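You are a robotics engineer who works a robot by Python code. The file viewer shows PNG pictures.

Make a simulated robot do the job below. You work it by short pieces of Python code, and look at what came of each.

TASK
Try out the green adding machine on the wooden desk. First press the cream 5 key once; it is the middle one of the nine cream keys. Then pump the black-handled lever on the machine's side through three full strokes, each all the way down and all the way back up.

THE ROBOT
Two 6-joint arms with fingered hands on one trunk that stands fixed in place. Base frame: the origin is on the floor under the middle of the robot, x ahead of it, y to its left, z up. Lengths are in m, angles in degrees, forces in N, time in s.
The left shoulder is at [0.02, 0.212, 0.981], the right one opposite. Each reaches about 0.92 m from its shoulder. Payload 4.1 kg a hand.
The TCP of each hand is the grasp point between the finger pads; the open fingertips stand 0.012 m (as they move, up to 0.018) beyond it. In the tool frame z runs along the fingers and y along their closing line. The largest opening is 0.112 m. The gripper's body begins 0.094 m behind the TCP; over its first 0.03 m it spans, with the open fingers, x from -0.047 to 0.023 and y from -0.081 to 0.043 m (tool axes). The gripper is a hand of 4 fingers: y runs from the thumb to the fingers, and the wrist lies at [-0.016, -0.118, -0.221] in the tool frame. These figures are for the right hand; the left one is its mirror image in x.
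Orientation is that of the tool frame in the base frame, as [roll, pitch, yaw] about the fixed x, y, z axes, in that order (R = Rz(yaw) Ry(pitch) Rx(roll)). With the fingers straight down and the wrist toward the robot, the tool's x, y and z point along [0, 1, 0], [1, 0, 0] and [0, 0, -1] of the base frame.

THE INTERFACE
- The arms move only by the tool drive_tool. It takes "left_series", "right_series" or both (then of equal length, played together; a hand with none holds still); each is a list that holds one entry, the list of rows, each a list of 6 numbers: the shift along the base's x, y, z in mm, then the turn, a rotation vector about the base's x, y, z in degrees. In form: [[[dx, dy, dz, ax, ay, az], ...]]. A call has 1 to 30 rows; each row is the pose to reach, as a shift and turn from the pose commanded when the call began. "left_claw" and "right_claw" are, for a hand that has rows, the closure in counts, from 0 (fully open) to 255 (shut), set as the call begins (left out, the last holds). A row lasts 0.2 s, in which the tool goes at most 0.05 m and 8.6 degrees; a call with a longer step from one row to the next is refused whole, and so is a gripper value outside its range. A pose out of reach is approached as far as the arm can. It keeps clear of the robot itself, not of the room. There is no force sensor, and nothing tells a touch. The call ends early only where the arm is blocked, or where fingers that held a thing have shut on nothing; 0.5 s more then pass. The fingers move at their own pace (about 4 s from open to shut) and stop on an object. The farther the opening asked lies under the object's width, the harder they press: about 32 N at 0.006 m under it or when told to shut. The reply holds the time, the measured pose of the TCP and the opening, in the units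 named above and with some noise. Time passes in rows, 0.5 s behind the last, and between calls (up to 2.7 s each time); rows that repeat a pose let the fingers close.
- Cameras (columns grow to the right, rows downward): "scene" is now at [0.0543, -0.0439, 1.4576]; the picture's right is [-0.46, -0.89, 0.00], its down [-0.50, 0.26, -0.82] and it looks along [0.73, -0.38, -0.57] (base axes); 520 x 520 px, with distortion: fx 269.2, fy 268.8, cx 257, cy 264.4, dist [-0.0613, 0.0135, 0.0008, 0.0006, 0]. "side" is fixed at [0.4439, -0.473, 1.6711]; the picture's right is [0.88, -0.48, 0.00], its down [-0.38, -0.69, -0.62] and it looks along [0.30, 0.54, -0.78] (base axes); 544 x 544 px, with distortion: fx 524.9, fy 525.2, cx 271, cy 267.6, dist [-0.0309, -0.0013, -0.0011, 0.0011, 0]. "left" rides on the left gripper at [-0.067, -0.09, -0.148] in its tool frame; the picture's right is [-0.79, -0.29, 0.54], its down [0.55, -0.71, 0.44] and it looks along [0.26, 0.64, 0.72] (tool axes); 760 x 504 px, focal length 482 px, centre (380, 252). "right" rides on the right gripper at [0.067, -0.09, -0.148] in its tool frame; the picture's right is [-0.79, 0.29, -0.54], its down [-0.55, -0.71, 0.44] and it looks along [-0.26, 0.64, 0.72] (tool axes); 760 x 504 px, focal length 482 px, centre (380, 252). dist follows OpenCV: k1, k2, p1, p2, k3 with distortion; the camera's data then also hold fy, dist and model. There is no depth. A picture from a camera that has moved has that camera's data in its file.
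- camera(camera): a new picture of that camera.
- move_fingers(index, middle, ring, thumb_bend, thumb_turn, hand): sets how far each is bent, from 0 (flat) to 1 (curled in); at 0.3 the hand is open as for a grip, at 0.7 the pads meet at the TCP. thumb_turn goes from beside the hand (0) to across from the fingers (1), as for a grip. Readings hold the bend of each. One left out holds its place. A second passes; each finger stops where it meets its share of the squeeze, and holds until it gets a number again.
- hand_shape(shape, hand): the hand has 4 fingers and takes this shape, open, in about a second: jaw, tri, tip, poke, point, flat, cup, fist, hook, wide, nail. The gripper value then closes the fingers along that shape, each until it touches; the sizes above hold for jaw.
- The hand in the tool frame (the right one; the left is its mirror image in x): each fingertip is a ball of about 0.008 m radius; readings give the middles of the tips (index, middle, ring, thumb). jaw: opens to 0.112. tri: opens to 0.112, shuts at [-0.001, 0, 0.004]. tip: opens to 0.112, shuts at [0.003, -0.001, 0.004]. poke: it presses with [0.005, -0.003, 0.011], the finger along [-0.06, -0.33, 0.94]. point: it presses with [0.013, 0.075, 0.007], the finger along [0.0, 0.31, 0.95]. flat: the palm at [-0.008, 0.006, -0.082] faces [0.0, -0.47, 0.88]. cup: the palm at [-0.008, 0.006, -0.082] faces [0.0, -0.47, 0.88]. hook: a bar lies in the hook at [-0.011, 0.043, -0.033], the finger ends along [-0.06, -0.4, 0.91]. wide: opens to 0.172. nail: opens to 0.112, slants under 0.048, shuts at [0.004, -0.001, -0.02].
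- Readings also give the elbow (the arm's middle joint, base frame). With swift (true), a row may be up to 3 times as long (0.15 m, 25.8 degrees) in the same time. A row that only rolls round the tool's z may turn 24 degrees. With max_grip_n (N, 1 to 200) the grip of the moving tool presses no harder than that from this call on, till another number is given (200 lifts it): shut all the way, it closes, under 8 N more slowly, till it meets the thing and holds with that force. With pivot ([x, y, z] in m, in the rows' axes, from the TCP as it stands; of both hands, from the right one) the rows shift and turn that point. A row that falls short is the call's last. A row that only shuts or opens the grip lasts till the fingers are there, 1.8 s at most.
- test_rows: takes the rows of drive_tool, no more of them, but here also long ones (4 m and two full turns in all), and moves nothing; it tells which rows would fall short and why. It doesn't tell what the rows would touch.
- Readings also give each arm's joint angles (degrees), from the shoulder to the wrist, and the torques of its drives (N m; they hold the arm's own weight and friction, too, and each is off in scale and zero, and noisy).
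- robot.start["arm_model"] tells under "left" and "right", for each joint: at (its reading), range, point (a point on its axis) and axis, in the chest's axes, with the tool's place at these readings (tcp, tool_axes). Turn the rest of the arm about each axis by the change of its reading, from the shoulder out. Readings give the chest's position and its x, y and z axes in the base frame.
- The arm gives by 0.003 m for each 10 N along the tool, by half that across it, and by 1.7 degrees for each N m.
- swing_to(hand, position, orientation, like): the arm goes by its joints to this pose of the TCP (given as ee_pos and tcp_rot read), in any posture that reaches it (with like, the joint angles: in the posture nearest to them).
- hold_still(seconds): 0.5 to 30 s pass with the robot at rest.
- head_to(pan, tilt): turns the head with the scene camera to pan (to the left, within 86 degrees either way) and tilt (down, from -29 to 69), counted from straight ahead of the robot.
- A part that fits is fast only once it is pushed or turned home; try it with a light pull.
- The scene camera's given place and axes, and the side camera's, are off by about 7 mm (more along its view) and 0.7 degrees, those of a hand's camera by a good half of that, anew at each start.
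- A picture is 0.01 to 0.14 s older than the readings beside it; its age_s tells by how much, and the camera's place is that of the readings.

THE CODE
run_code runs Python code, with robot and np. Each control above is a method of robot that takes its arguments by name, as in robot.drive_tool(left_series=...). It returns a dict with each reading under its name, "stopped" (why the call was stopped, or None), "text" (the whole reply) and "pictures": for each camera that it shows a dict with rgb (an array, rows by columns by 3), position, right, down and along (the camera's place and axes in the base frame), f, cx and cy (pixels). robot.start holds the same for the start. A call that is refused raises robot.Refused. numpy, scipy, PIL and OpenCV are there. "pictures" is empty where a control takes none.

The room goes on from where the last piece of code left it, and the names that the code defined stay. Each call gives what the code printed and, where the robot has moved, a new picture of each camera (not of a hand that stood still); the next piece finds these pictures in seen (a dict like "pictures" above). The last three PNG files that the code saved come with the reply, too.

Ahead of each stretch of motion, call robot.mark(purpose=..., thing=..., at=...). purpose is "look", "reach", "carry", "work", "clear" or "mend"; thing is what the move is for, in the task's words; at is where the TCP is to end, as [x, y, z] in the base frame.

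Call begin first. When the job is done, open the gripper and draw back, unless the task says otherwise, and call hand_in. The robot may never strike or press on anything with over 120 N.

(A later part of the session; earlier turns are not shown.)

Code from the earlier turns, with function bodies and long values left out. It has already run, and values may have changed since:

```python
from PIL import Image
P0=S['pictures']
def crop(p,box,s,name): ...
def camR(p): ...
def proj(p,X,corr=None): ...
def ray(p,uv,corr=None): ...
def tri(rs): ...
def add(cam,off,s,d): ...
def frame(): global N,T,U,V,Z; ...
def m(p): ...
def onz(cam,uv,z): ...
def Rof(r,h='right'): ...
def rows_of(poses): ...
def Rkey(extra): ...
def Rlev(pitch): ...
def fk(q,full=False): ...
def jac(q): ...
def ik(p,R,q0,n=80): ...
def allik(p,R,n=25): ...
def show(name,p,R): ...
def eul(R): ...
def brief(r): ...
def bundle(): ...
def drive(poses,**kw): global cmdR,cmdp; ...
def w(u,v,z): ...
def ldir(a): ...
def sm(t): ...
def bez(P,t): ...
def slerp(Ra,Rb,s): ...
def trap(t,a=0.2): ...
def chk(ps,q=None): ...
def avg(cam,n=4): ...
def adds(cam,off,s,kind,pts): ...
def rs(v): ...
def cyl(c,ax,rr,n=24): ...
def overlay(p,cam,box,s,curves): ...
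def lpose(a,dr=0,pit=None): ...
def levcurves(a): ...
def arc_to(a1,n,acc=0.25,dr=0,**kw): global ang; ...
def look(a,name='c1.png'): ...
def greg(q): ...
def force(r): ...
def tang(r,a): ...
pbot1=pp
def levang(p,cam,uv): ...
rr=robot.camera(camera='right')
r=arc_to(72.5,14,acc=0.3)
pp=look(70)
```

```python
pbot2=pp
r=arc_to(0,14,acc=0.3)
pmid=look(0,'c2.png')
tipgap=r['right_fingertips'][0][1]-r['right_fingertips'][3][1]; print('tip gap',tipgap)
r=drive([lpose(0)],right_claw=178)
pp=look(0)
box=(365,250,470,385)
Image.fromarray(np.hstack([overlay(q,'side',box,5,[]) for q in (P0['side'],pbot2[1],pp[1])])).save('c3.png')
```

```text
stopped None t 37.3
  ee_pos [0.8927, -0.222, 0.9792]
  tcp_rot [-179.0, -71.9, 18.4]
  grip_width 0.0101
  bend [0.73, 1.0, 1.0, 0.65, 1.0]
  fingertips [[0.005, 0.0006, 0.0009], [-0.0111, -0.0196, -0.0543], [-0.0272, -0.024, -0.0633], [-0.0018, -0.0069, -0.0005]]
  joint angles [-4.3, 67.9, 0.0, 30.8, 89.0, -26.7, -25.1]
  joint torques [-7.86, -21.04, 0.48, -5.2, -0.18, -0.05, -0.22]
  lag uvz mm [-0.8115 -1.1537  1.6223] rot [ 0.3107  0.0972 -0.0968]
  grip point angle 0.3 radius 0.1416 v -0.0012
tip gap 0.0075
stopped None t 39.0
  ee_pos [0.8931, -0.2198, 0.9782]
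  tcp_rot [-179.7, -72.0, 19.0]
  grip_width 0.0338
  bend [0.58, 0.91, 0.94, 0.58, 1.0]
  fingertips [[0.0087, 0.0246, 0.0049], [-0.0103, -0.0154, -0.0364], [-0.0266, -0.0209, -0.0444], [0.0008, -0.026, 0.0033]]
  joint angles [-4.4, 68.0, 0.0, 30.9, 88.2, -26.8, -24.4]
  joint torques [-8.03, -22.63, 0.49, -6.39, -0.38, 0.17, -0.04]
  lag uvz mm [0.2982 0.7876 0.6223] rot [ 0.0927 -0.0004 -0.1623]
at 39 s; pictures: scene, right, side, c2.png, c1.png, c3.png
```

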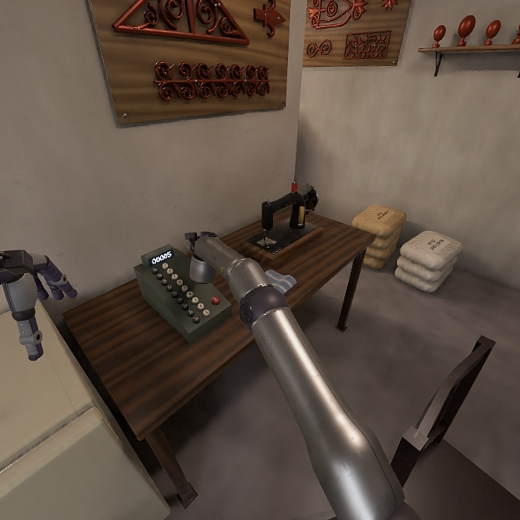

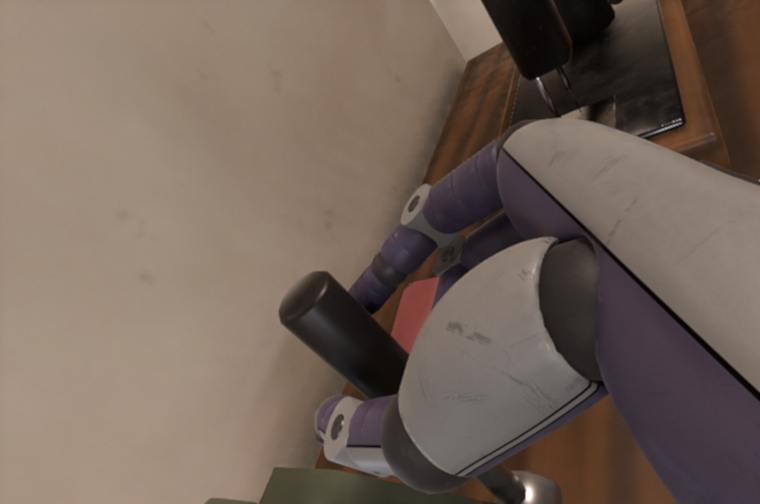

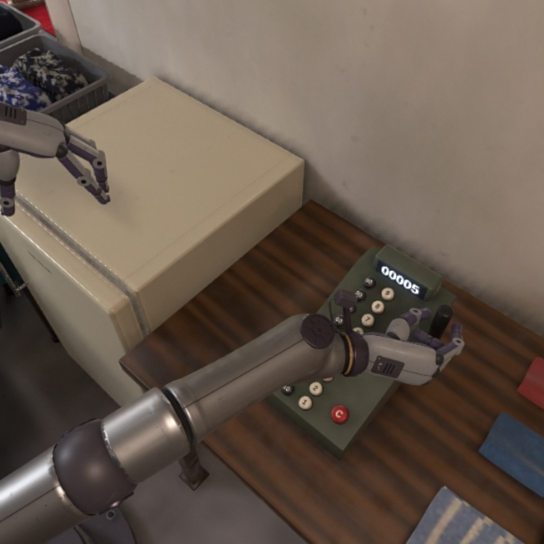

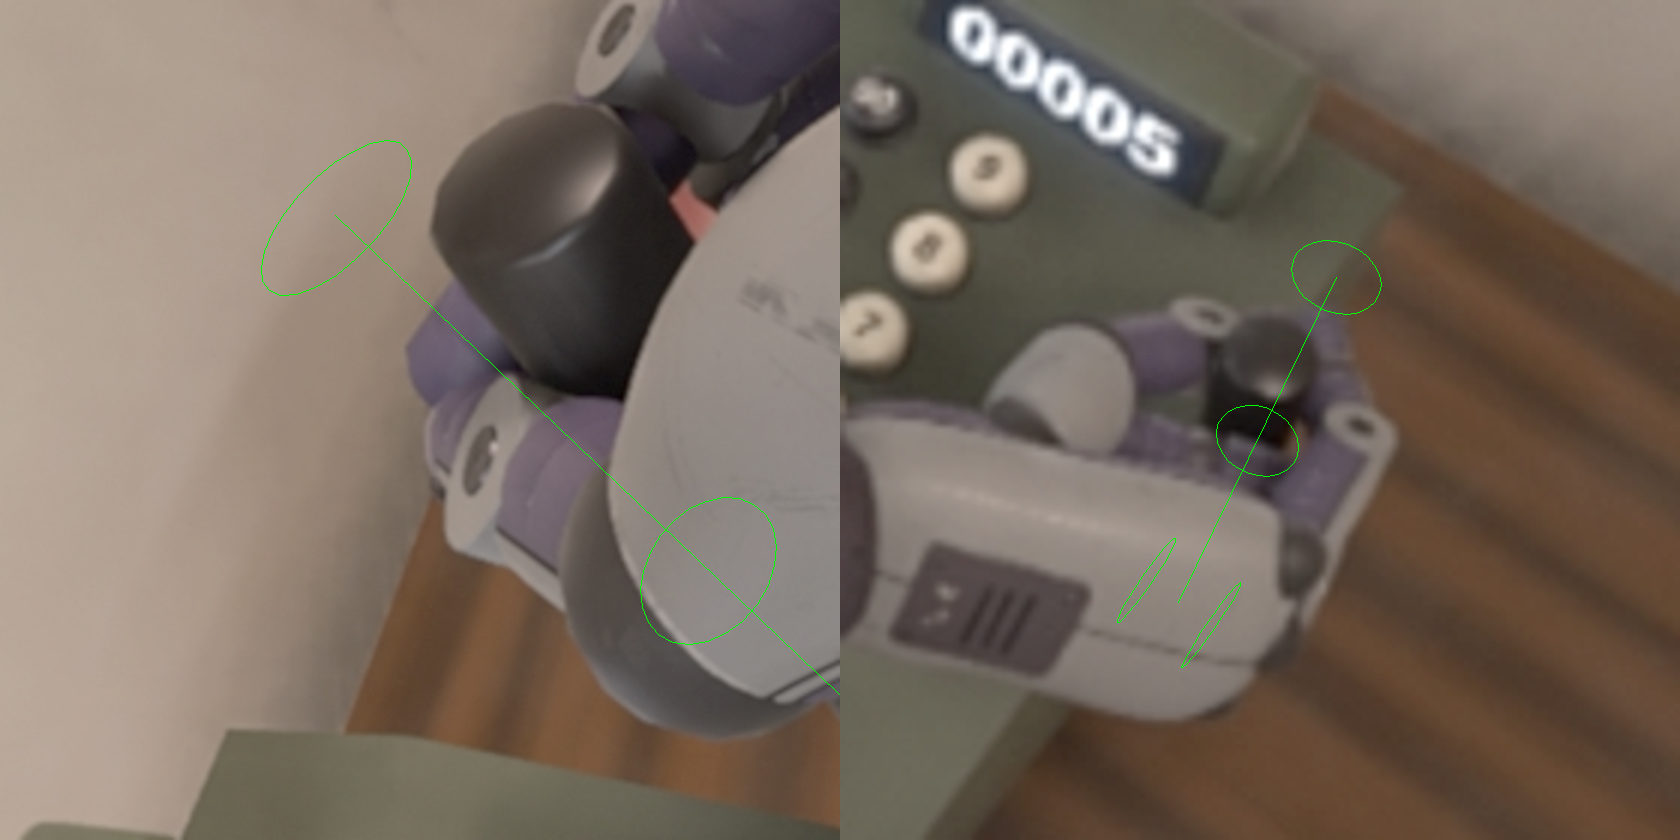

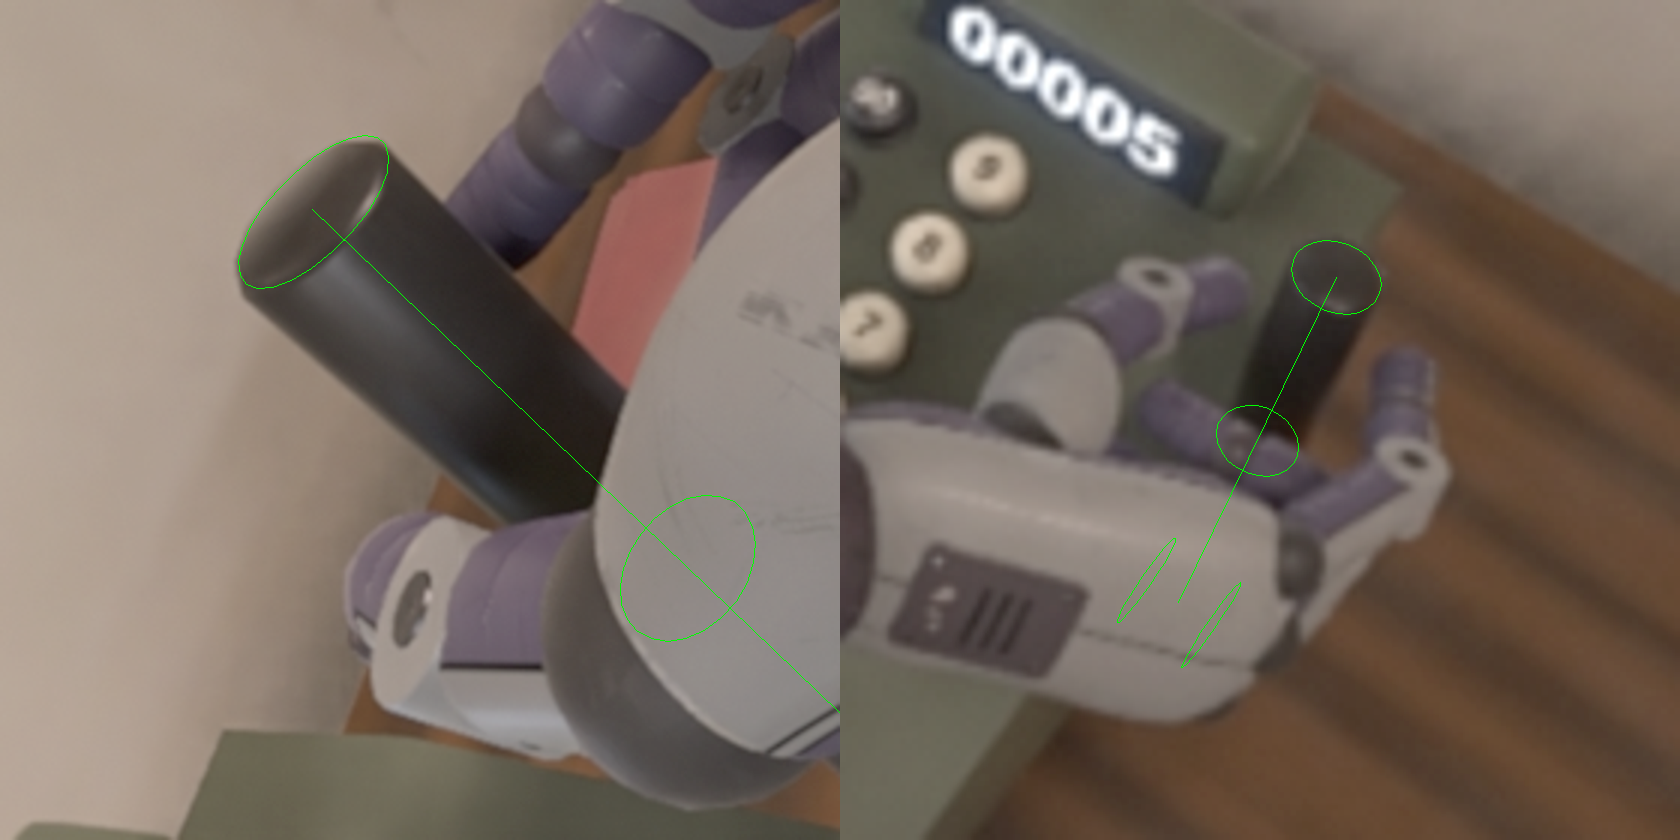

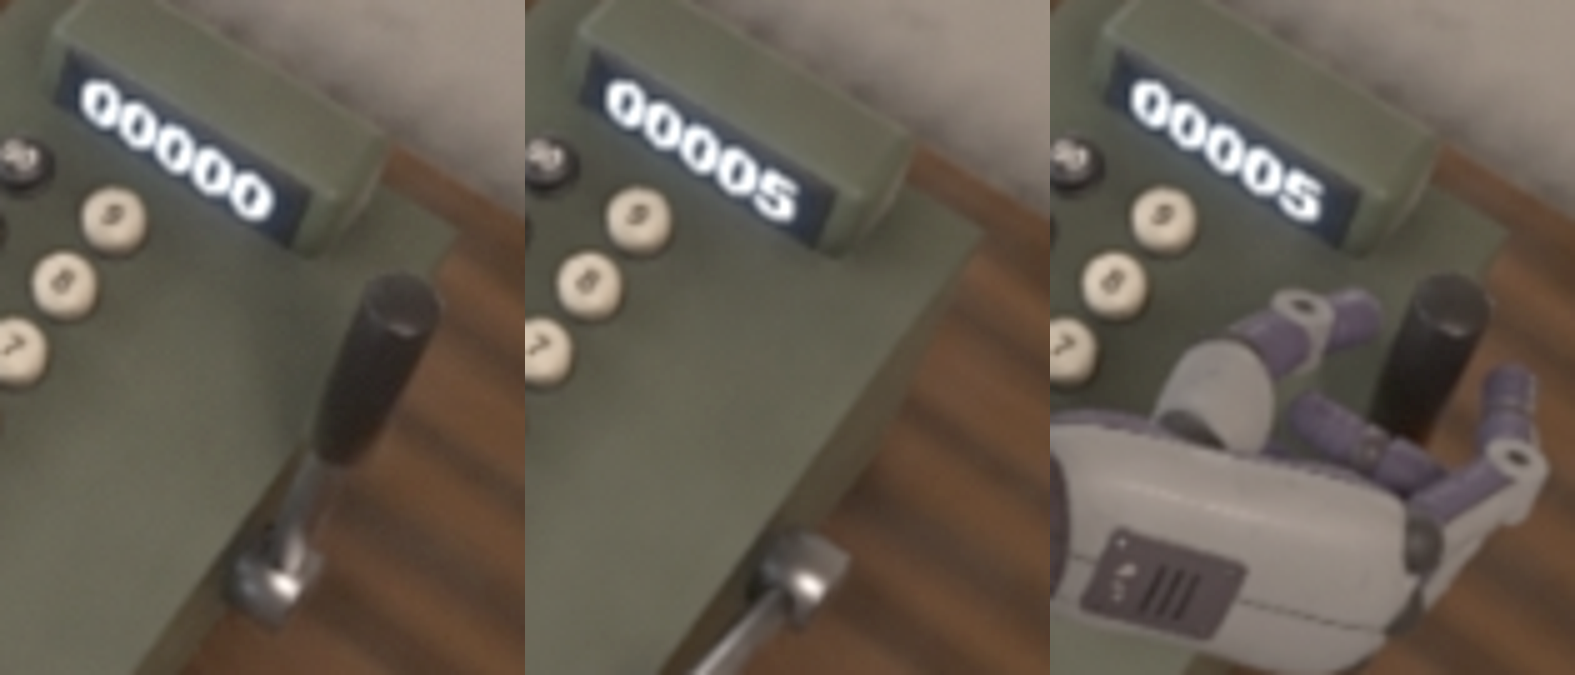

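```python
robot.mark(purpose='work',thing='black-handled lever',at=list(map(float,lpose(73.5)[0])))
r=drive([lpose(0)],right_claw=255)
assert 0.013<r['right_grip_width']<0.024
r=arc_to(73.5,14,acc=0.3); print(np.round(tang(r,70),1))
pp=look(70); pbot3=pp
box=(345,345,440,440)
Image.fromarray(np.hstack([overlay(q,'side',box,6,levcurves(70)[:1]) for q in (pbot1[1],pbot2[1],pbot3[1])])).save('c3.png')
```

```text
stopped None t 40.5
  ee_pos [0.8929, -0.2186, 0.9792]
  tcp_rot [-178.8, -72.1, 18.3]
  grip_width 0.0168
  bend [0.64, 0.96, 0.98, 0.63, 1.0]
  fingertips [[0.007, 0.0154, 0.004], [-0.0105, -0.0197, -0.0445], [-0.0268, -0.024, -0.0541], [0.0004, -0.0164, 0.0015]]
  joint angles [-4.4, 68.1, 0.0, 30.7, 89.0, -26.6, -24.9]
  joint torques [-6.95, -23.41, 0.48, -5.55, -0.44, -0.21, -0.21]
  lag uvz mm [0.5091 1.9857 1.6223] rot [ 0.3688 -0.1037 -0.006 ]
stopped None t 43.6
  ee_pos [0.769, -0.2649, 0.8879]
  tcp_rot [174.1, -85.4, 25.4]
  grip_width 0.0154
  bend [0.67, 1.0, 1.0, 0.63, 1.0]
  fingertips [[0.0066, 0.0135, 0.0037], [-0.0113, -0.0206, -0.055], [-0.0273, -0.0253, -0.0632], [0.0015, -0.0169, 0.0026]]
  joint angles [-1.3, 60.5, 0.0, 88.1, 21.4, -63.1, 56.7]
  joint torques [0.99, -9.88, 0.47, 2.29, 1.94, 1.51, -0.73]
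  lag uvz mm [ 1.5565 -0.4208 10.3113] rot [-0.4718 -0.9296  0.0751]
  grip point angle 69.3 radius 0.1419 v -0.0004
[17.3  1.6 10.2]
at 44 s; pictures: scene, right, side, c1.png, c3.png
```

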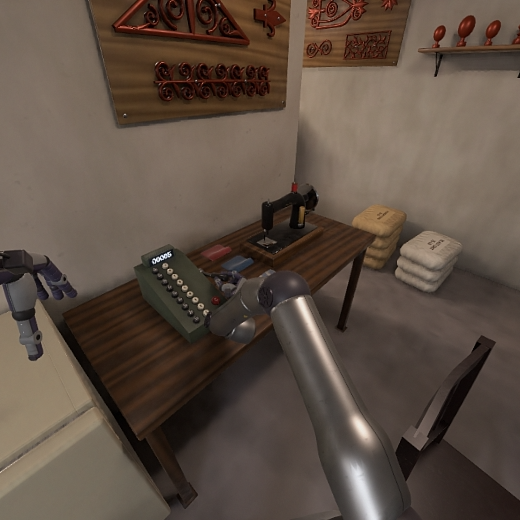

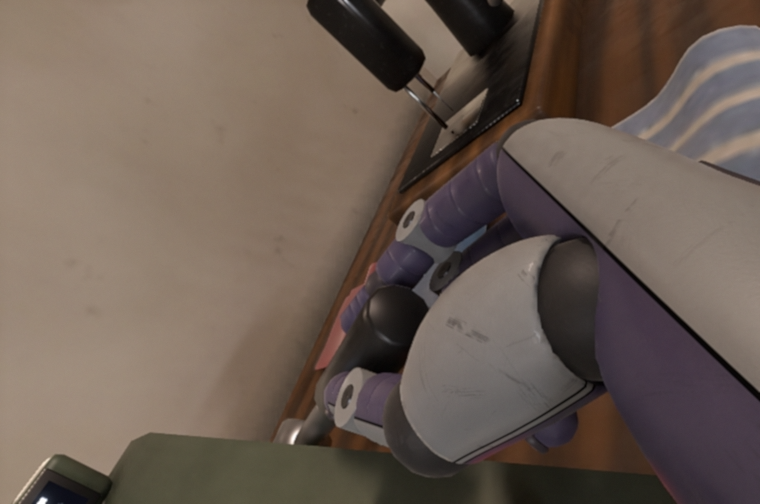

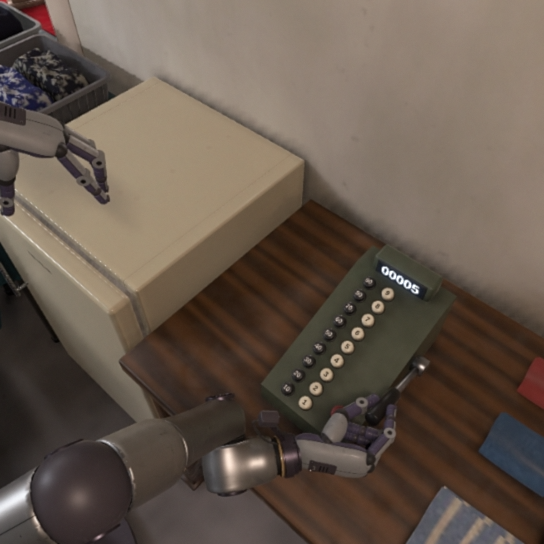

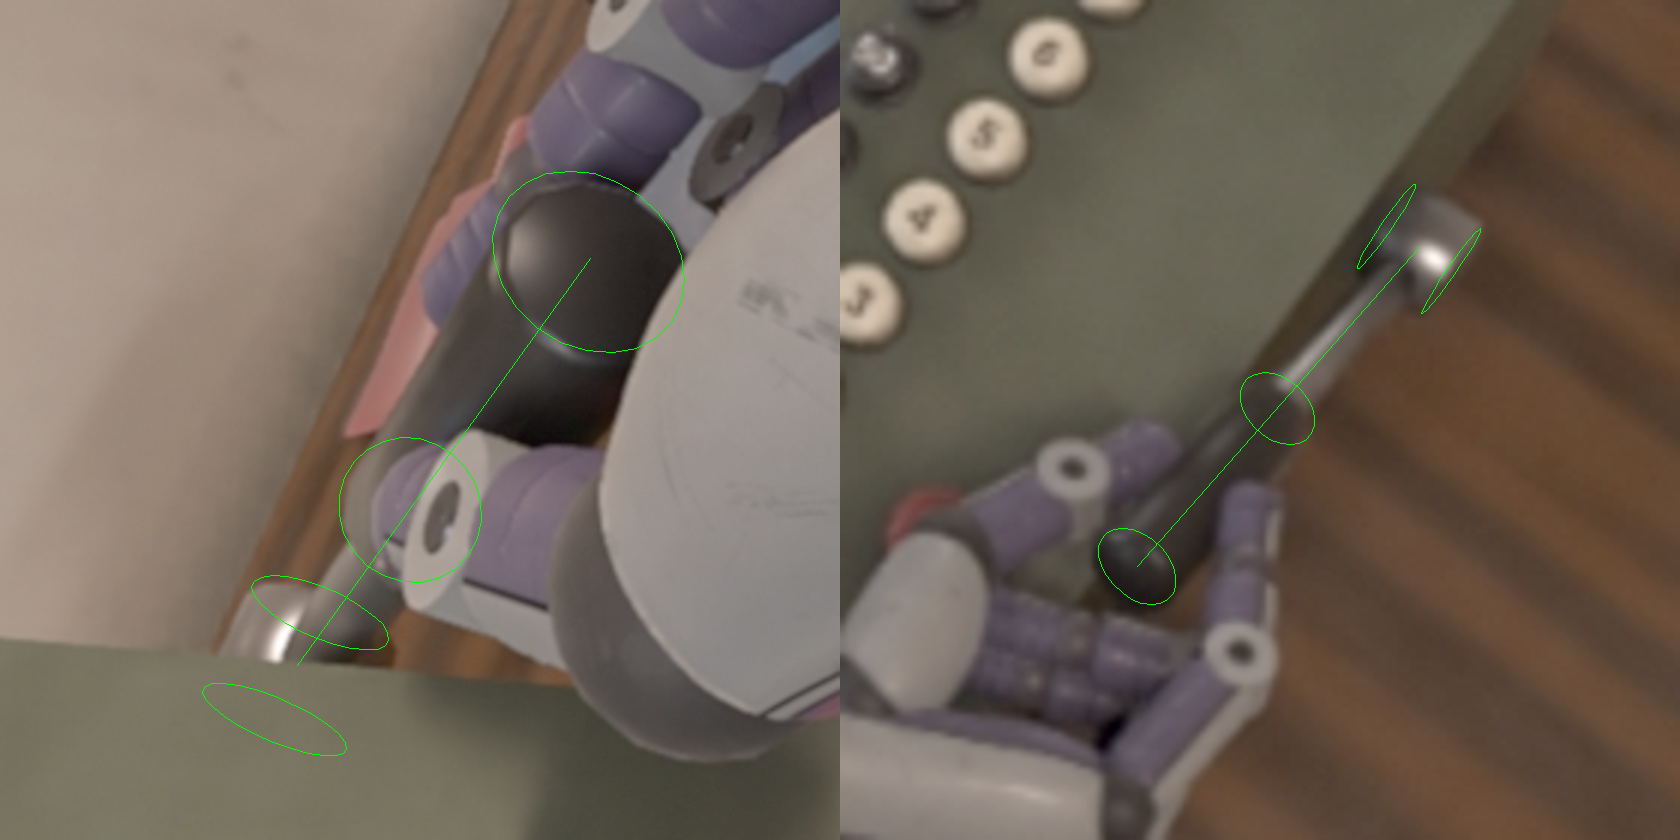

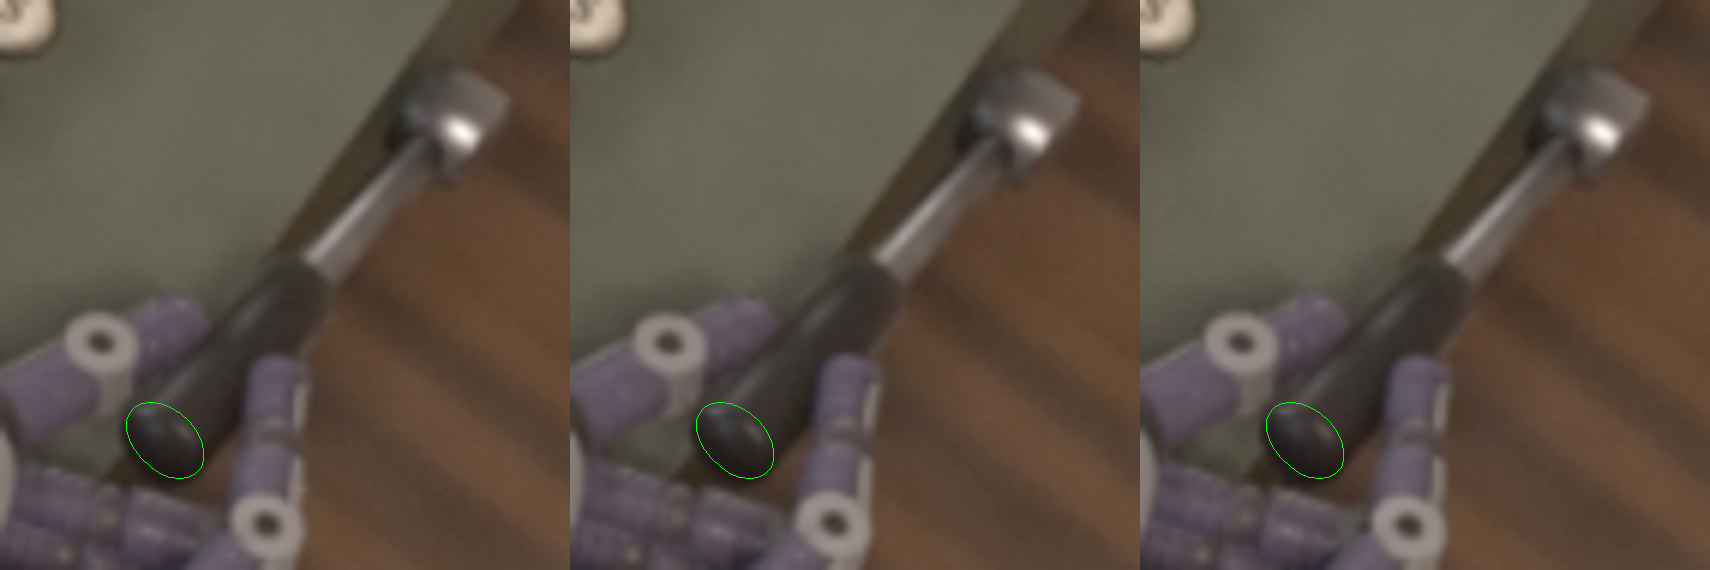

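```python
r=arc_to(0,14,acc=0.3)
p0,R0=lpose(0)
pend=p0-0.17*U+0.10*Z+0.01*V
robot.mark(purpose='clear',thing='black-handled lever',at=list(map(float,pend)))
r=drive([(p0,R0)],right_claw=170)
assert r['right_grip_width']>0.03
ps=[(p0+(pend-p0)*trap(k/12,0.35),R0) for k in range(1,13)]
t=robot.test_rows(right_series=rows_of(ps))['text']; print(t); assert t.startswith('every')
r=drive(ps,right_claw=0)
pe=avg('side',2); pc=avg('scene',2)
Image.fromarray(np.hstack([overlay(q,'side',(250,220,544,544),3,levcurves(0)[:1]) for q in (P0['side'],pe)])).save('c1.png')
Image.fromarray(np.hstack([overlay(q,'scene',(120,190,320,350),4,[]) for q in (P0['scene'],pc)])).save('c2.png')
```

```text
stopped None t 46.6
  ee_pos [0.8918, -0.22, 0.9798]
  tcp_rot [-179.5, -71.7, 18.9]
  grip_width 0.0115
  bend [0.73, 1.0, 1.0, 0.66, 1.0]
  fingertips [[0.0058, 0.0034, 0.0014], [-0.0118, -0.0201, -0.0552], [-0.0273, -0.0253, -0.0632], [-0.0015, -0.006, -0.0012]]
  joint angles [-4.6, 67.5, 0.0, 31.5, 88.6, -27.0, -24.7]
  joint torques [-6.66, -20.76, 0.51, -4.9, -0.38, -0.24, -0.16]
  lag uvz mm [-0.9942  1.0319  2.2223] rot [ 0.1572  0.2992 -0.0725]
  grip point angle 0.4 radius 0.1422 v 0.0010
stopped None t 48.3
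  ee_pos [0.8919, -0.2208, 0.9795]
  tcp_rot [179.9, -71.9, 19.4]
  grip_width 0.0394
  bend [0.57, 0.91, 0.94, 0.56, 1.0]
  fingertips [[0.0079, 0.0265, 0.0052], [-0.0108, -0.0157, -0.0345], [-0.0271, -0.021, -0.0459], [-0.0006, -0.028, 0.0027]]
  joint angles [-4.5, 67.8, 0.0, 31.1, 88.2, -27.0, -24.4]
  joint torques [-7.98, -22.47, 0.45, -6.39, -0.4, 0.15, -0.05]
  lag uvz mm [-1.1663  0.2442  1.9223] rot [-0.0309  0.1    -0.1427]
every row is in reach
right fingertips at the last pose, as now bent (base frame): [[0.745, -0.29, 1.084], [0.69, -0.265, 1.078], [0.673, -0.265, 1.066], [0.723, -0.241, 1.077]]
stopped None t 51.0
  ee_pos [0.7299, -0.2682, 1.0785]
  tcp_rot [179.9, -72.0, 19.4]
  grip_width 0.1109
  bend [0.31, 0.91, 0.94, 0.3, 0.97]
  fingertips [[0.0123, 0.0617, 0.0042], [-0.0108, -0.015, -0.0351], [-0.0268, -0.0205, -0.0455], [0.0002, -0.0649, 0.0013]]
  joint angles [-8.3, 32.1, 0.0, 86.3, 59.9, -36.2, 9.8]
  joint torques [-5.23, -15.76, 0.5, -5.71, -0.91, -0.56, -0.08]
  lag uvz mm [ 0.2948 -0.5144  0.9223] rot [-0.0309  0.     -0.1427]
at 51 s; pictures: scene, right, side, c1.png, c2.png
```

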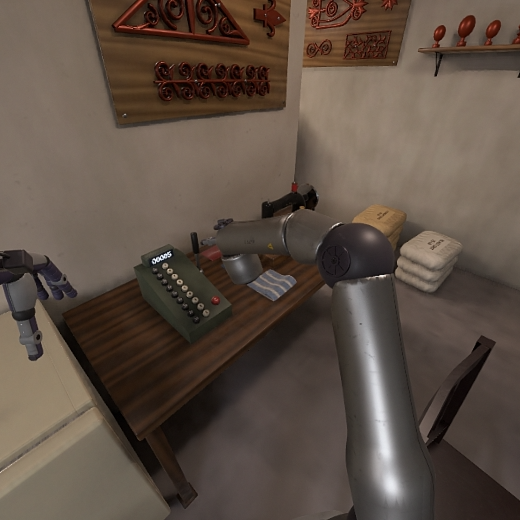

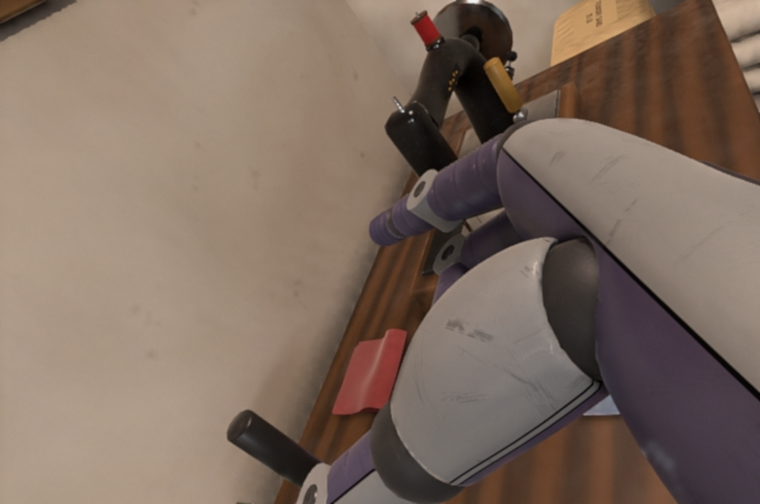

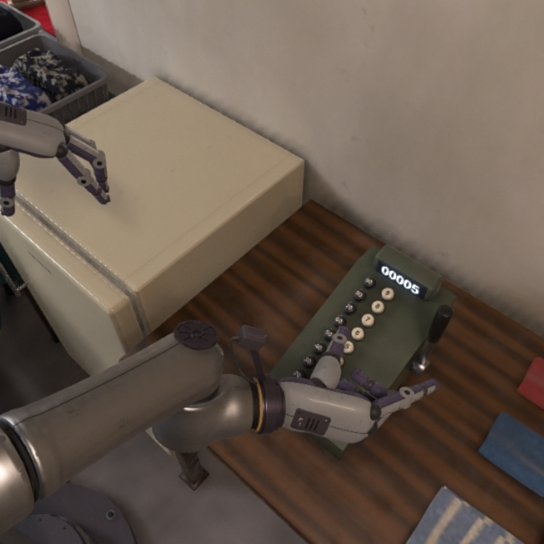

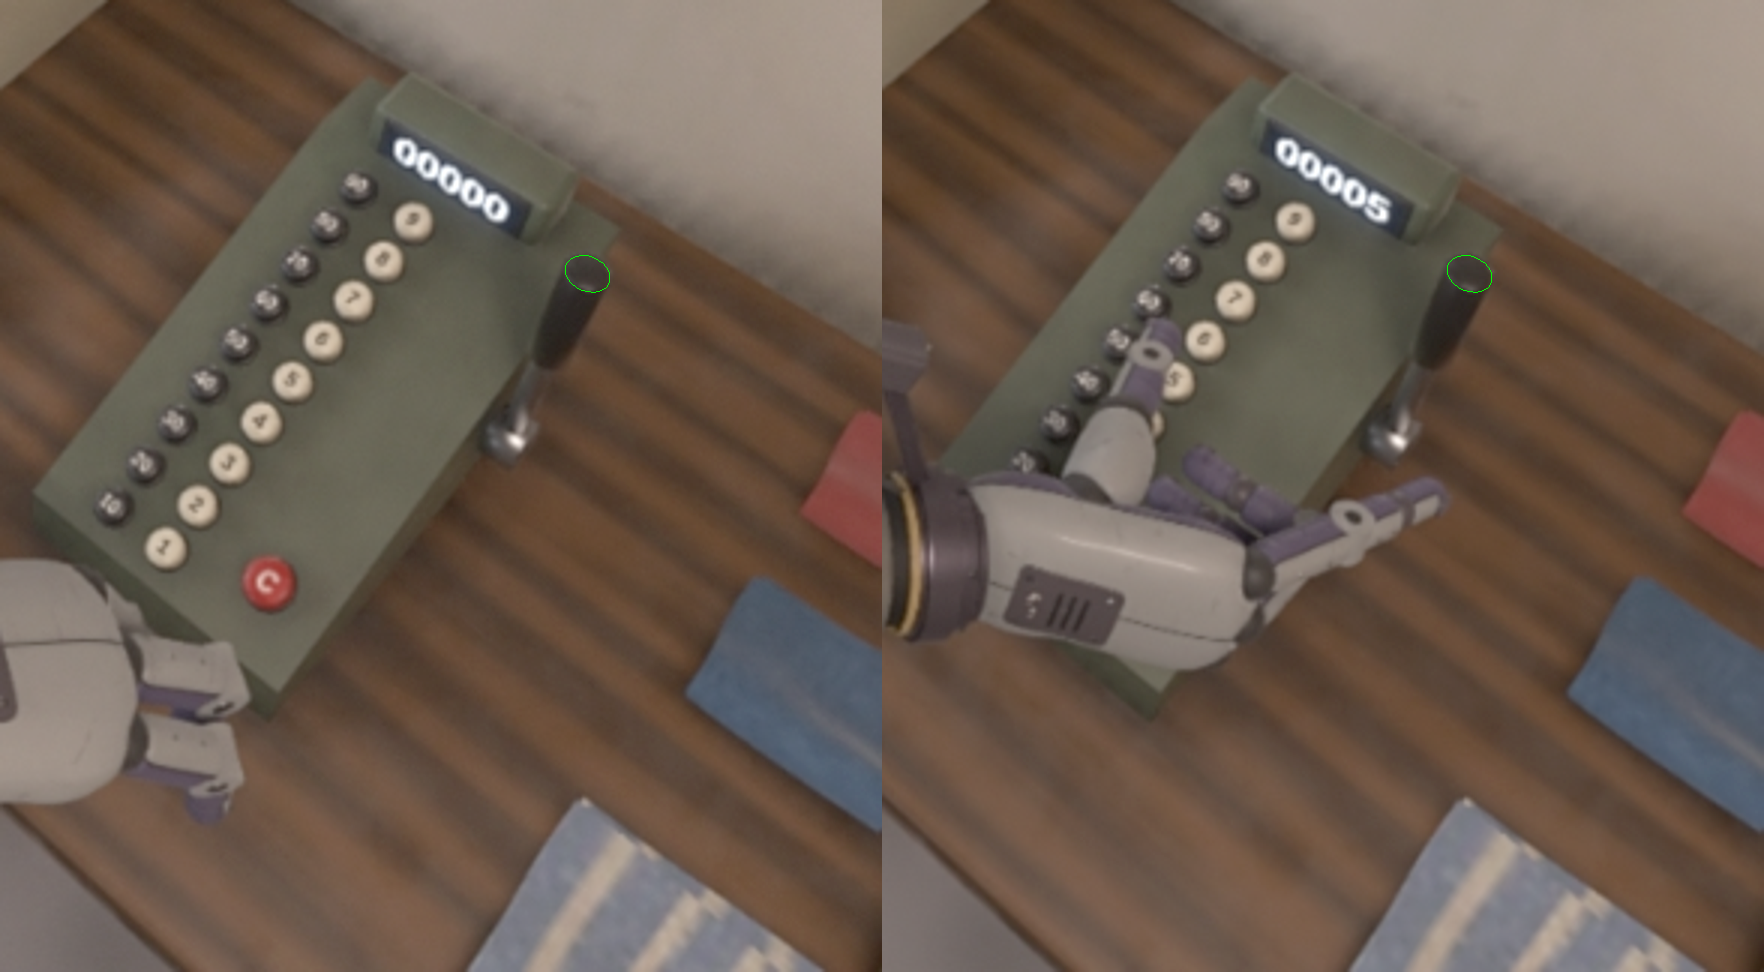

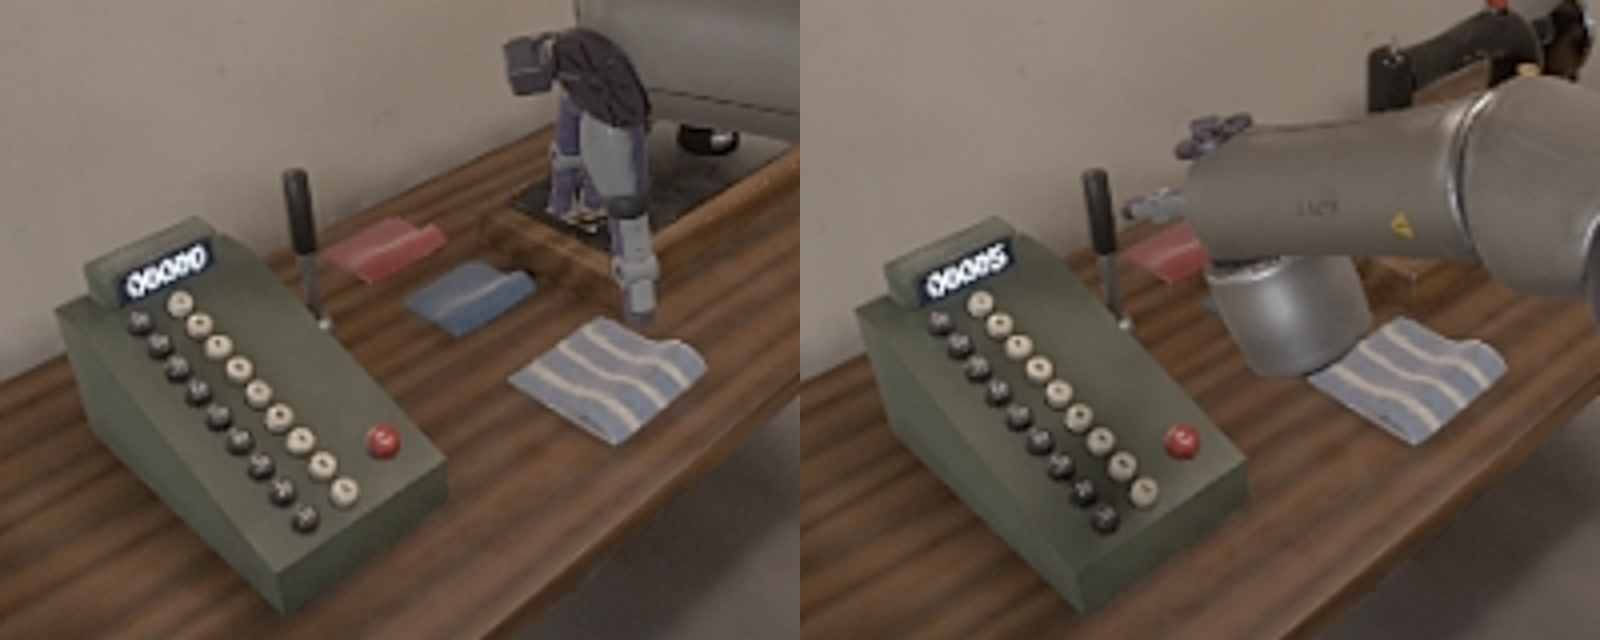

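Request:
hand_in()

```text
Handed in.
```

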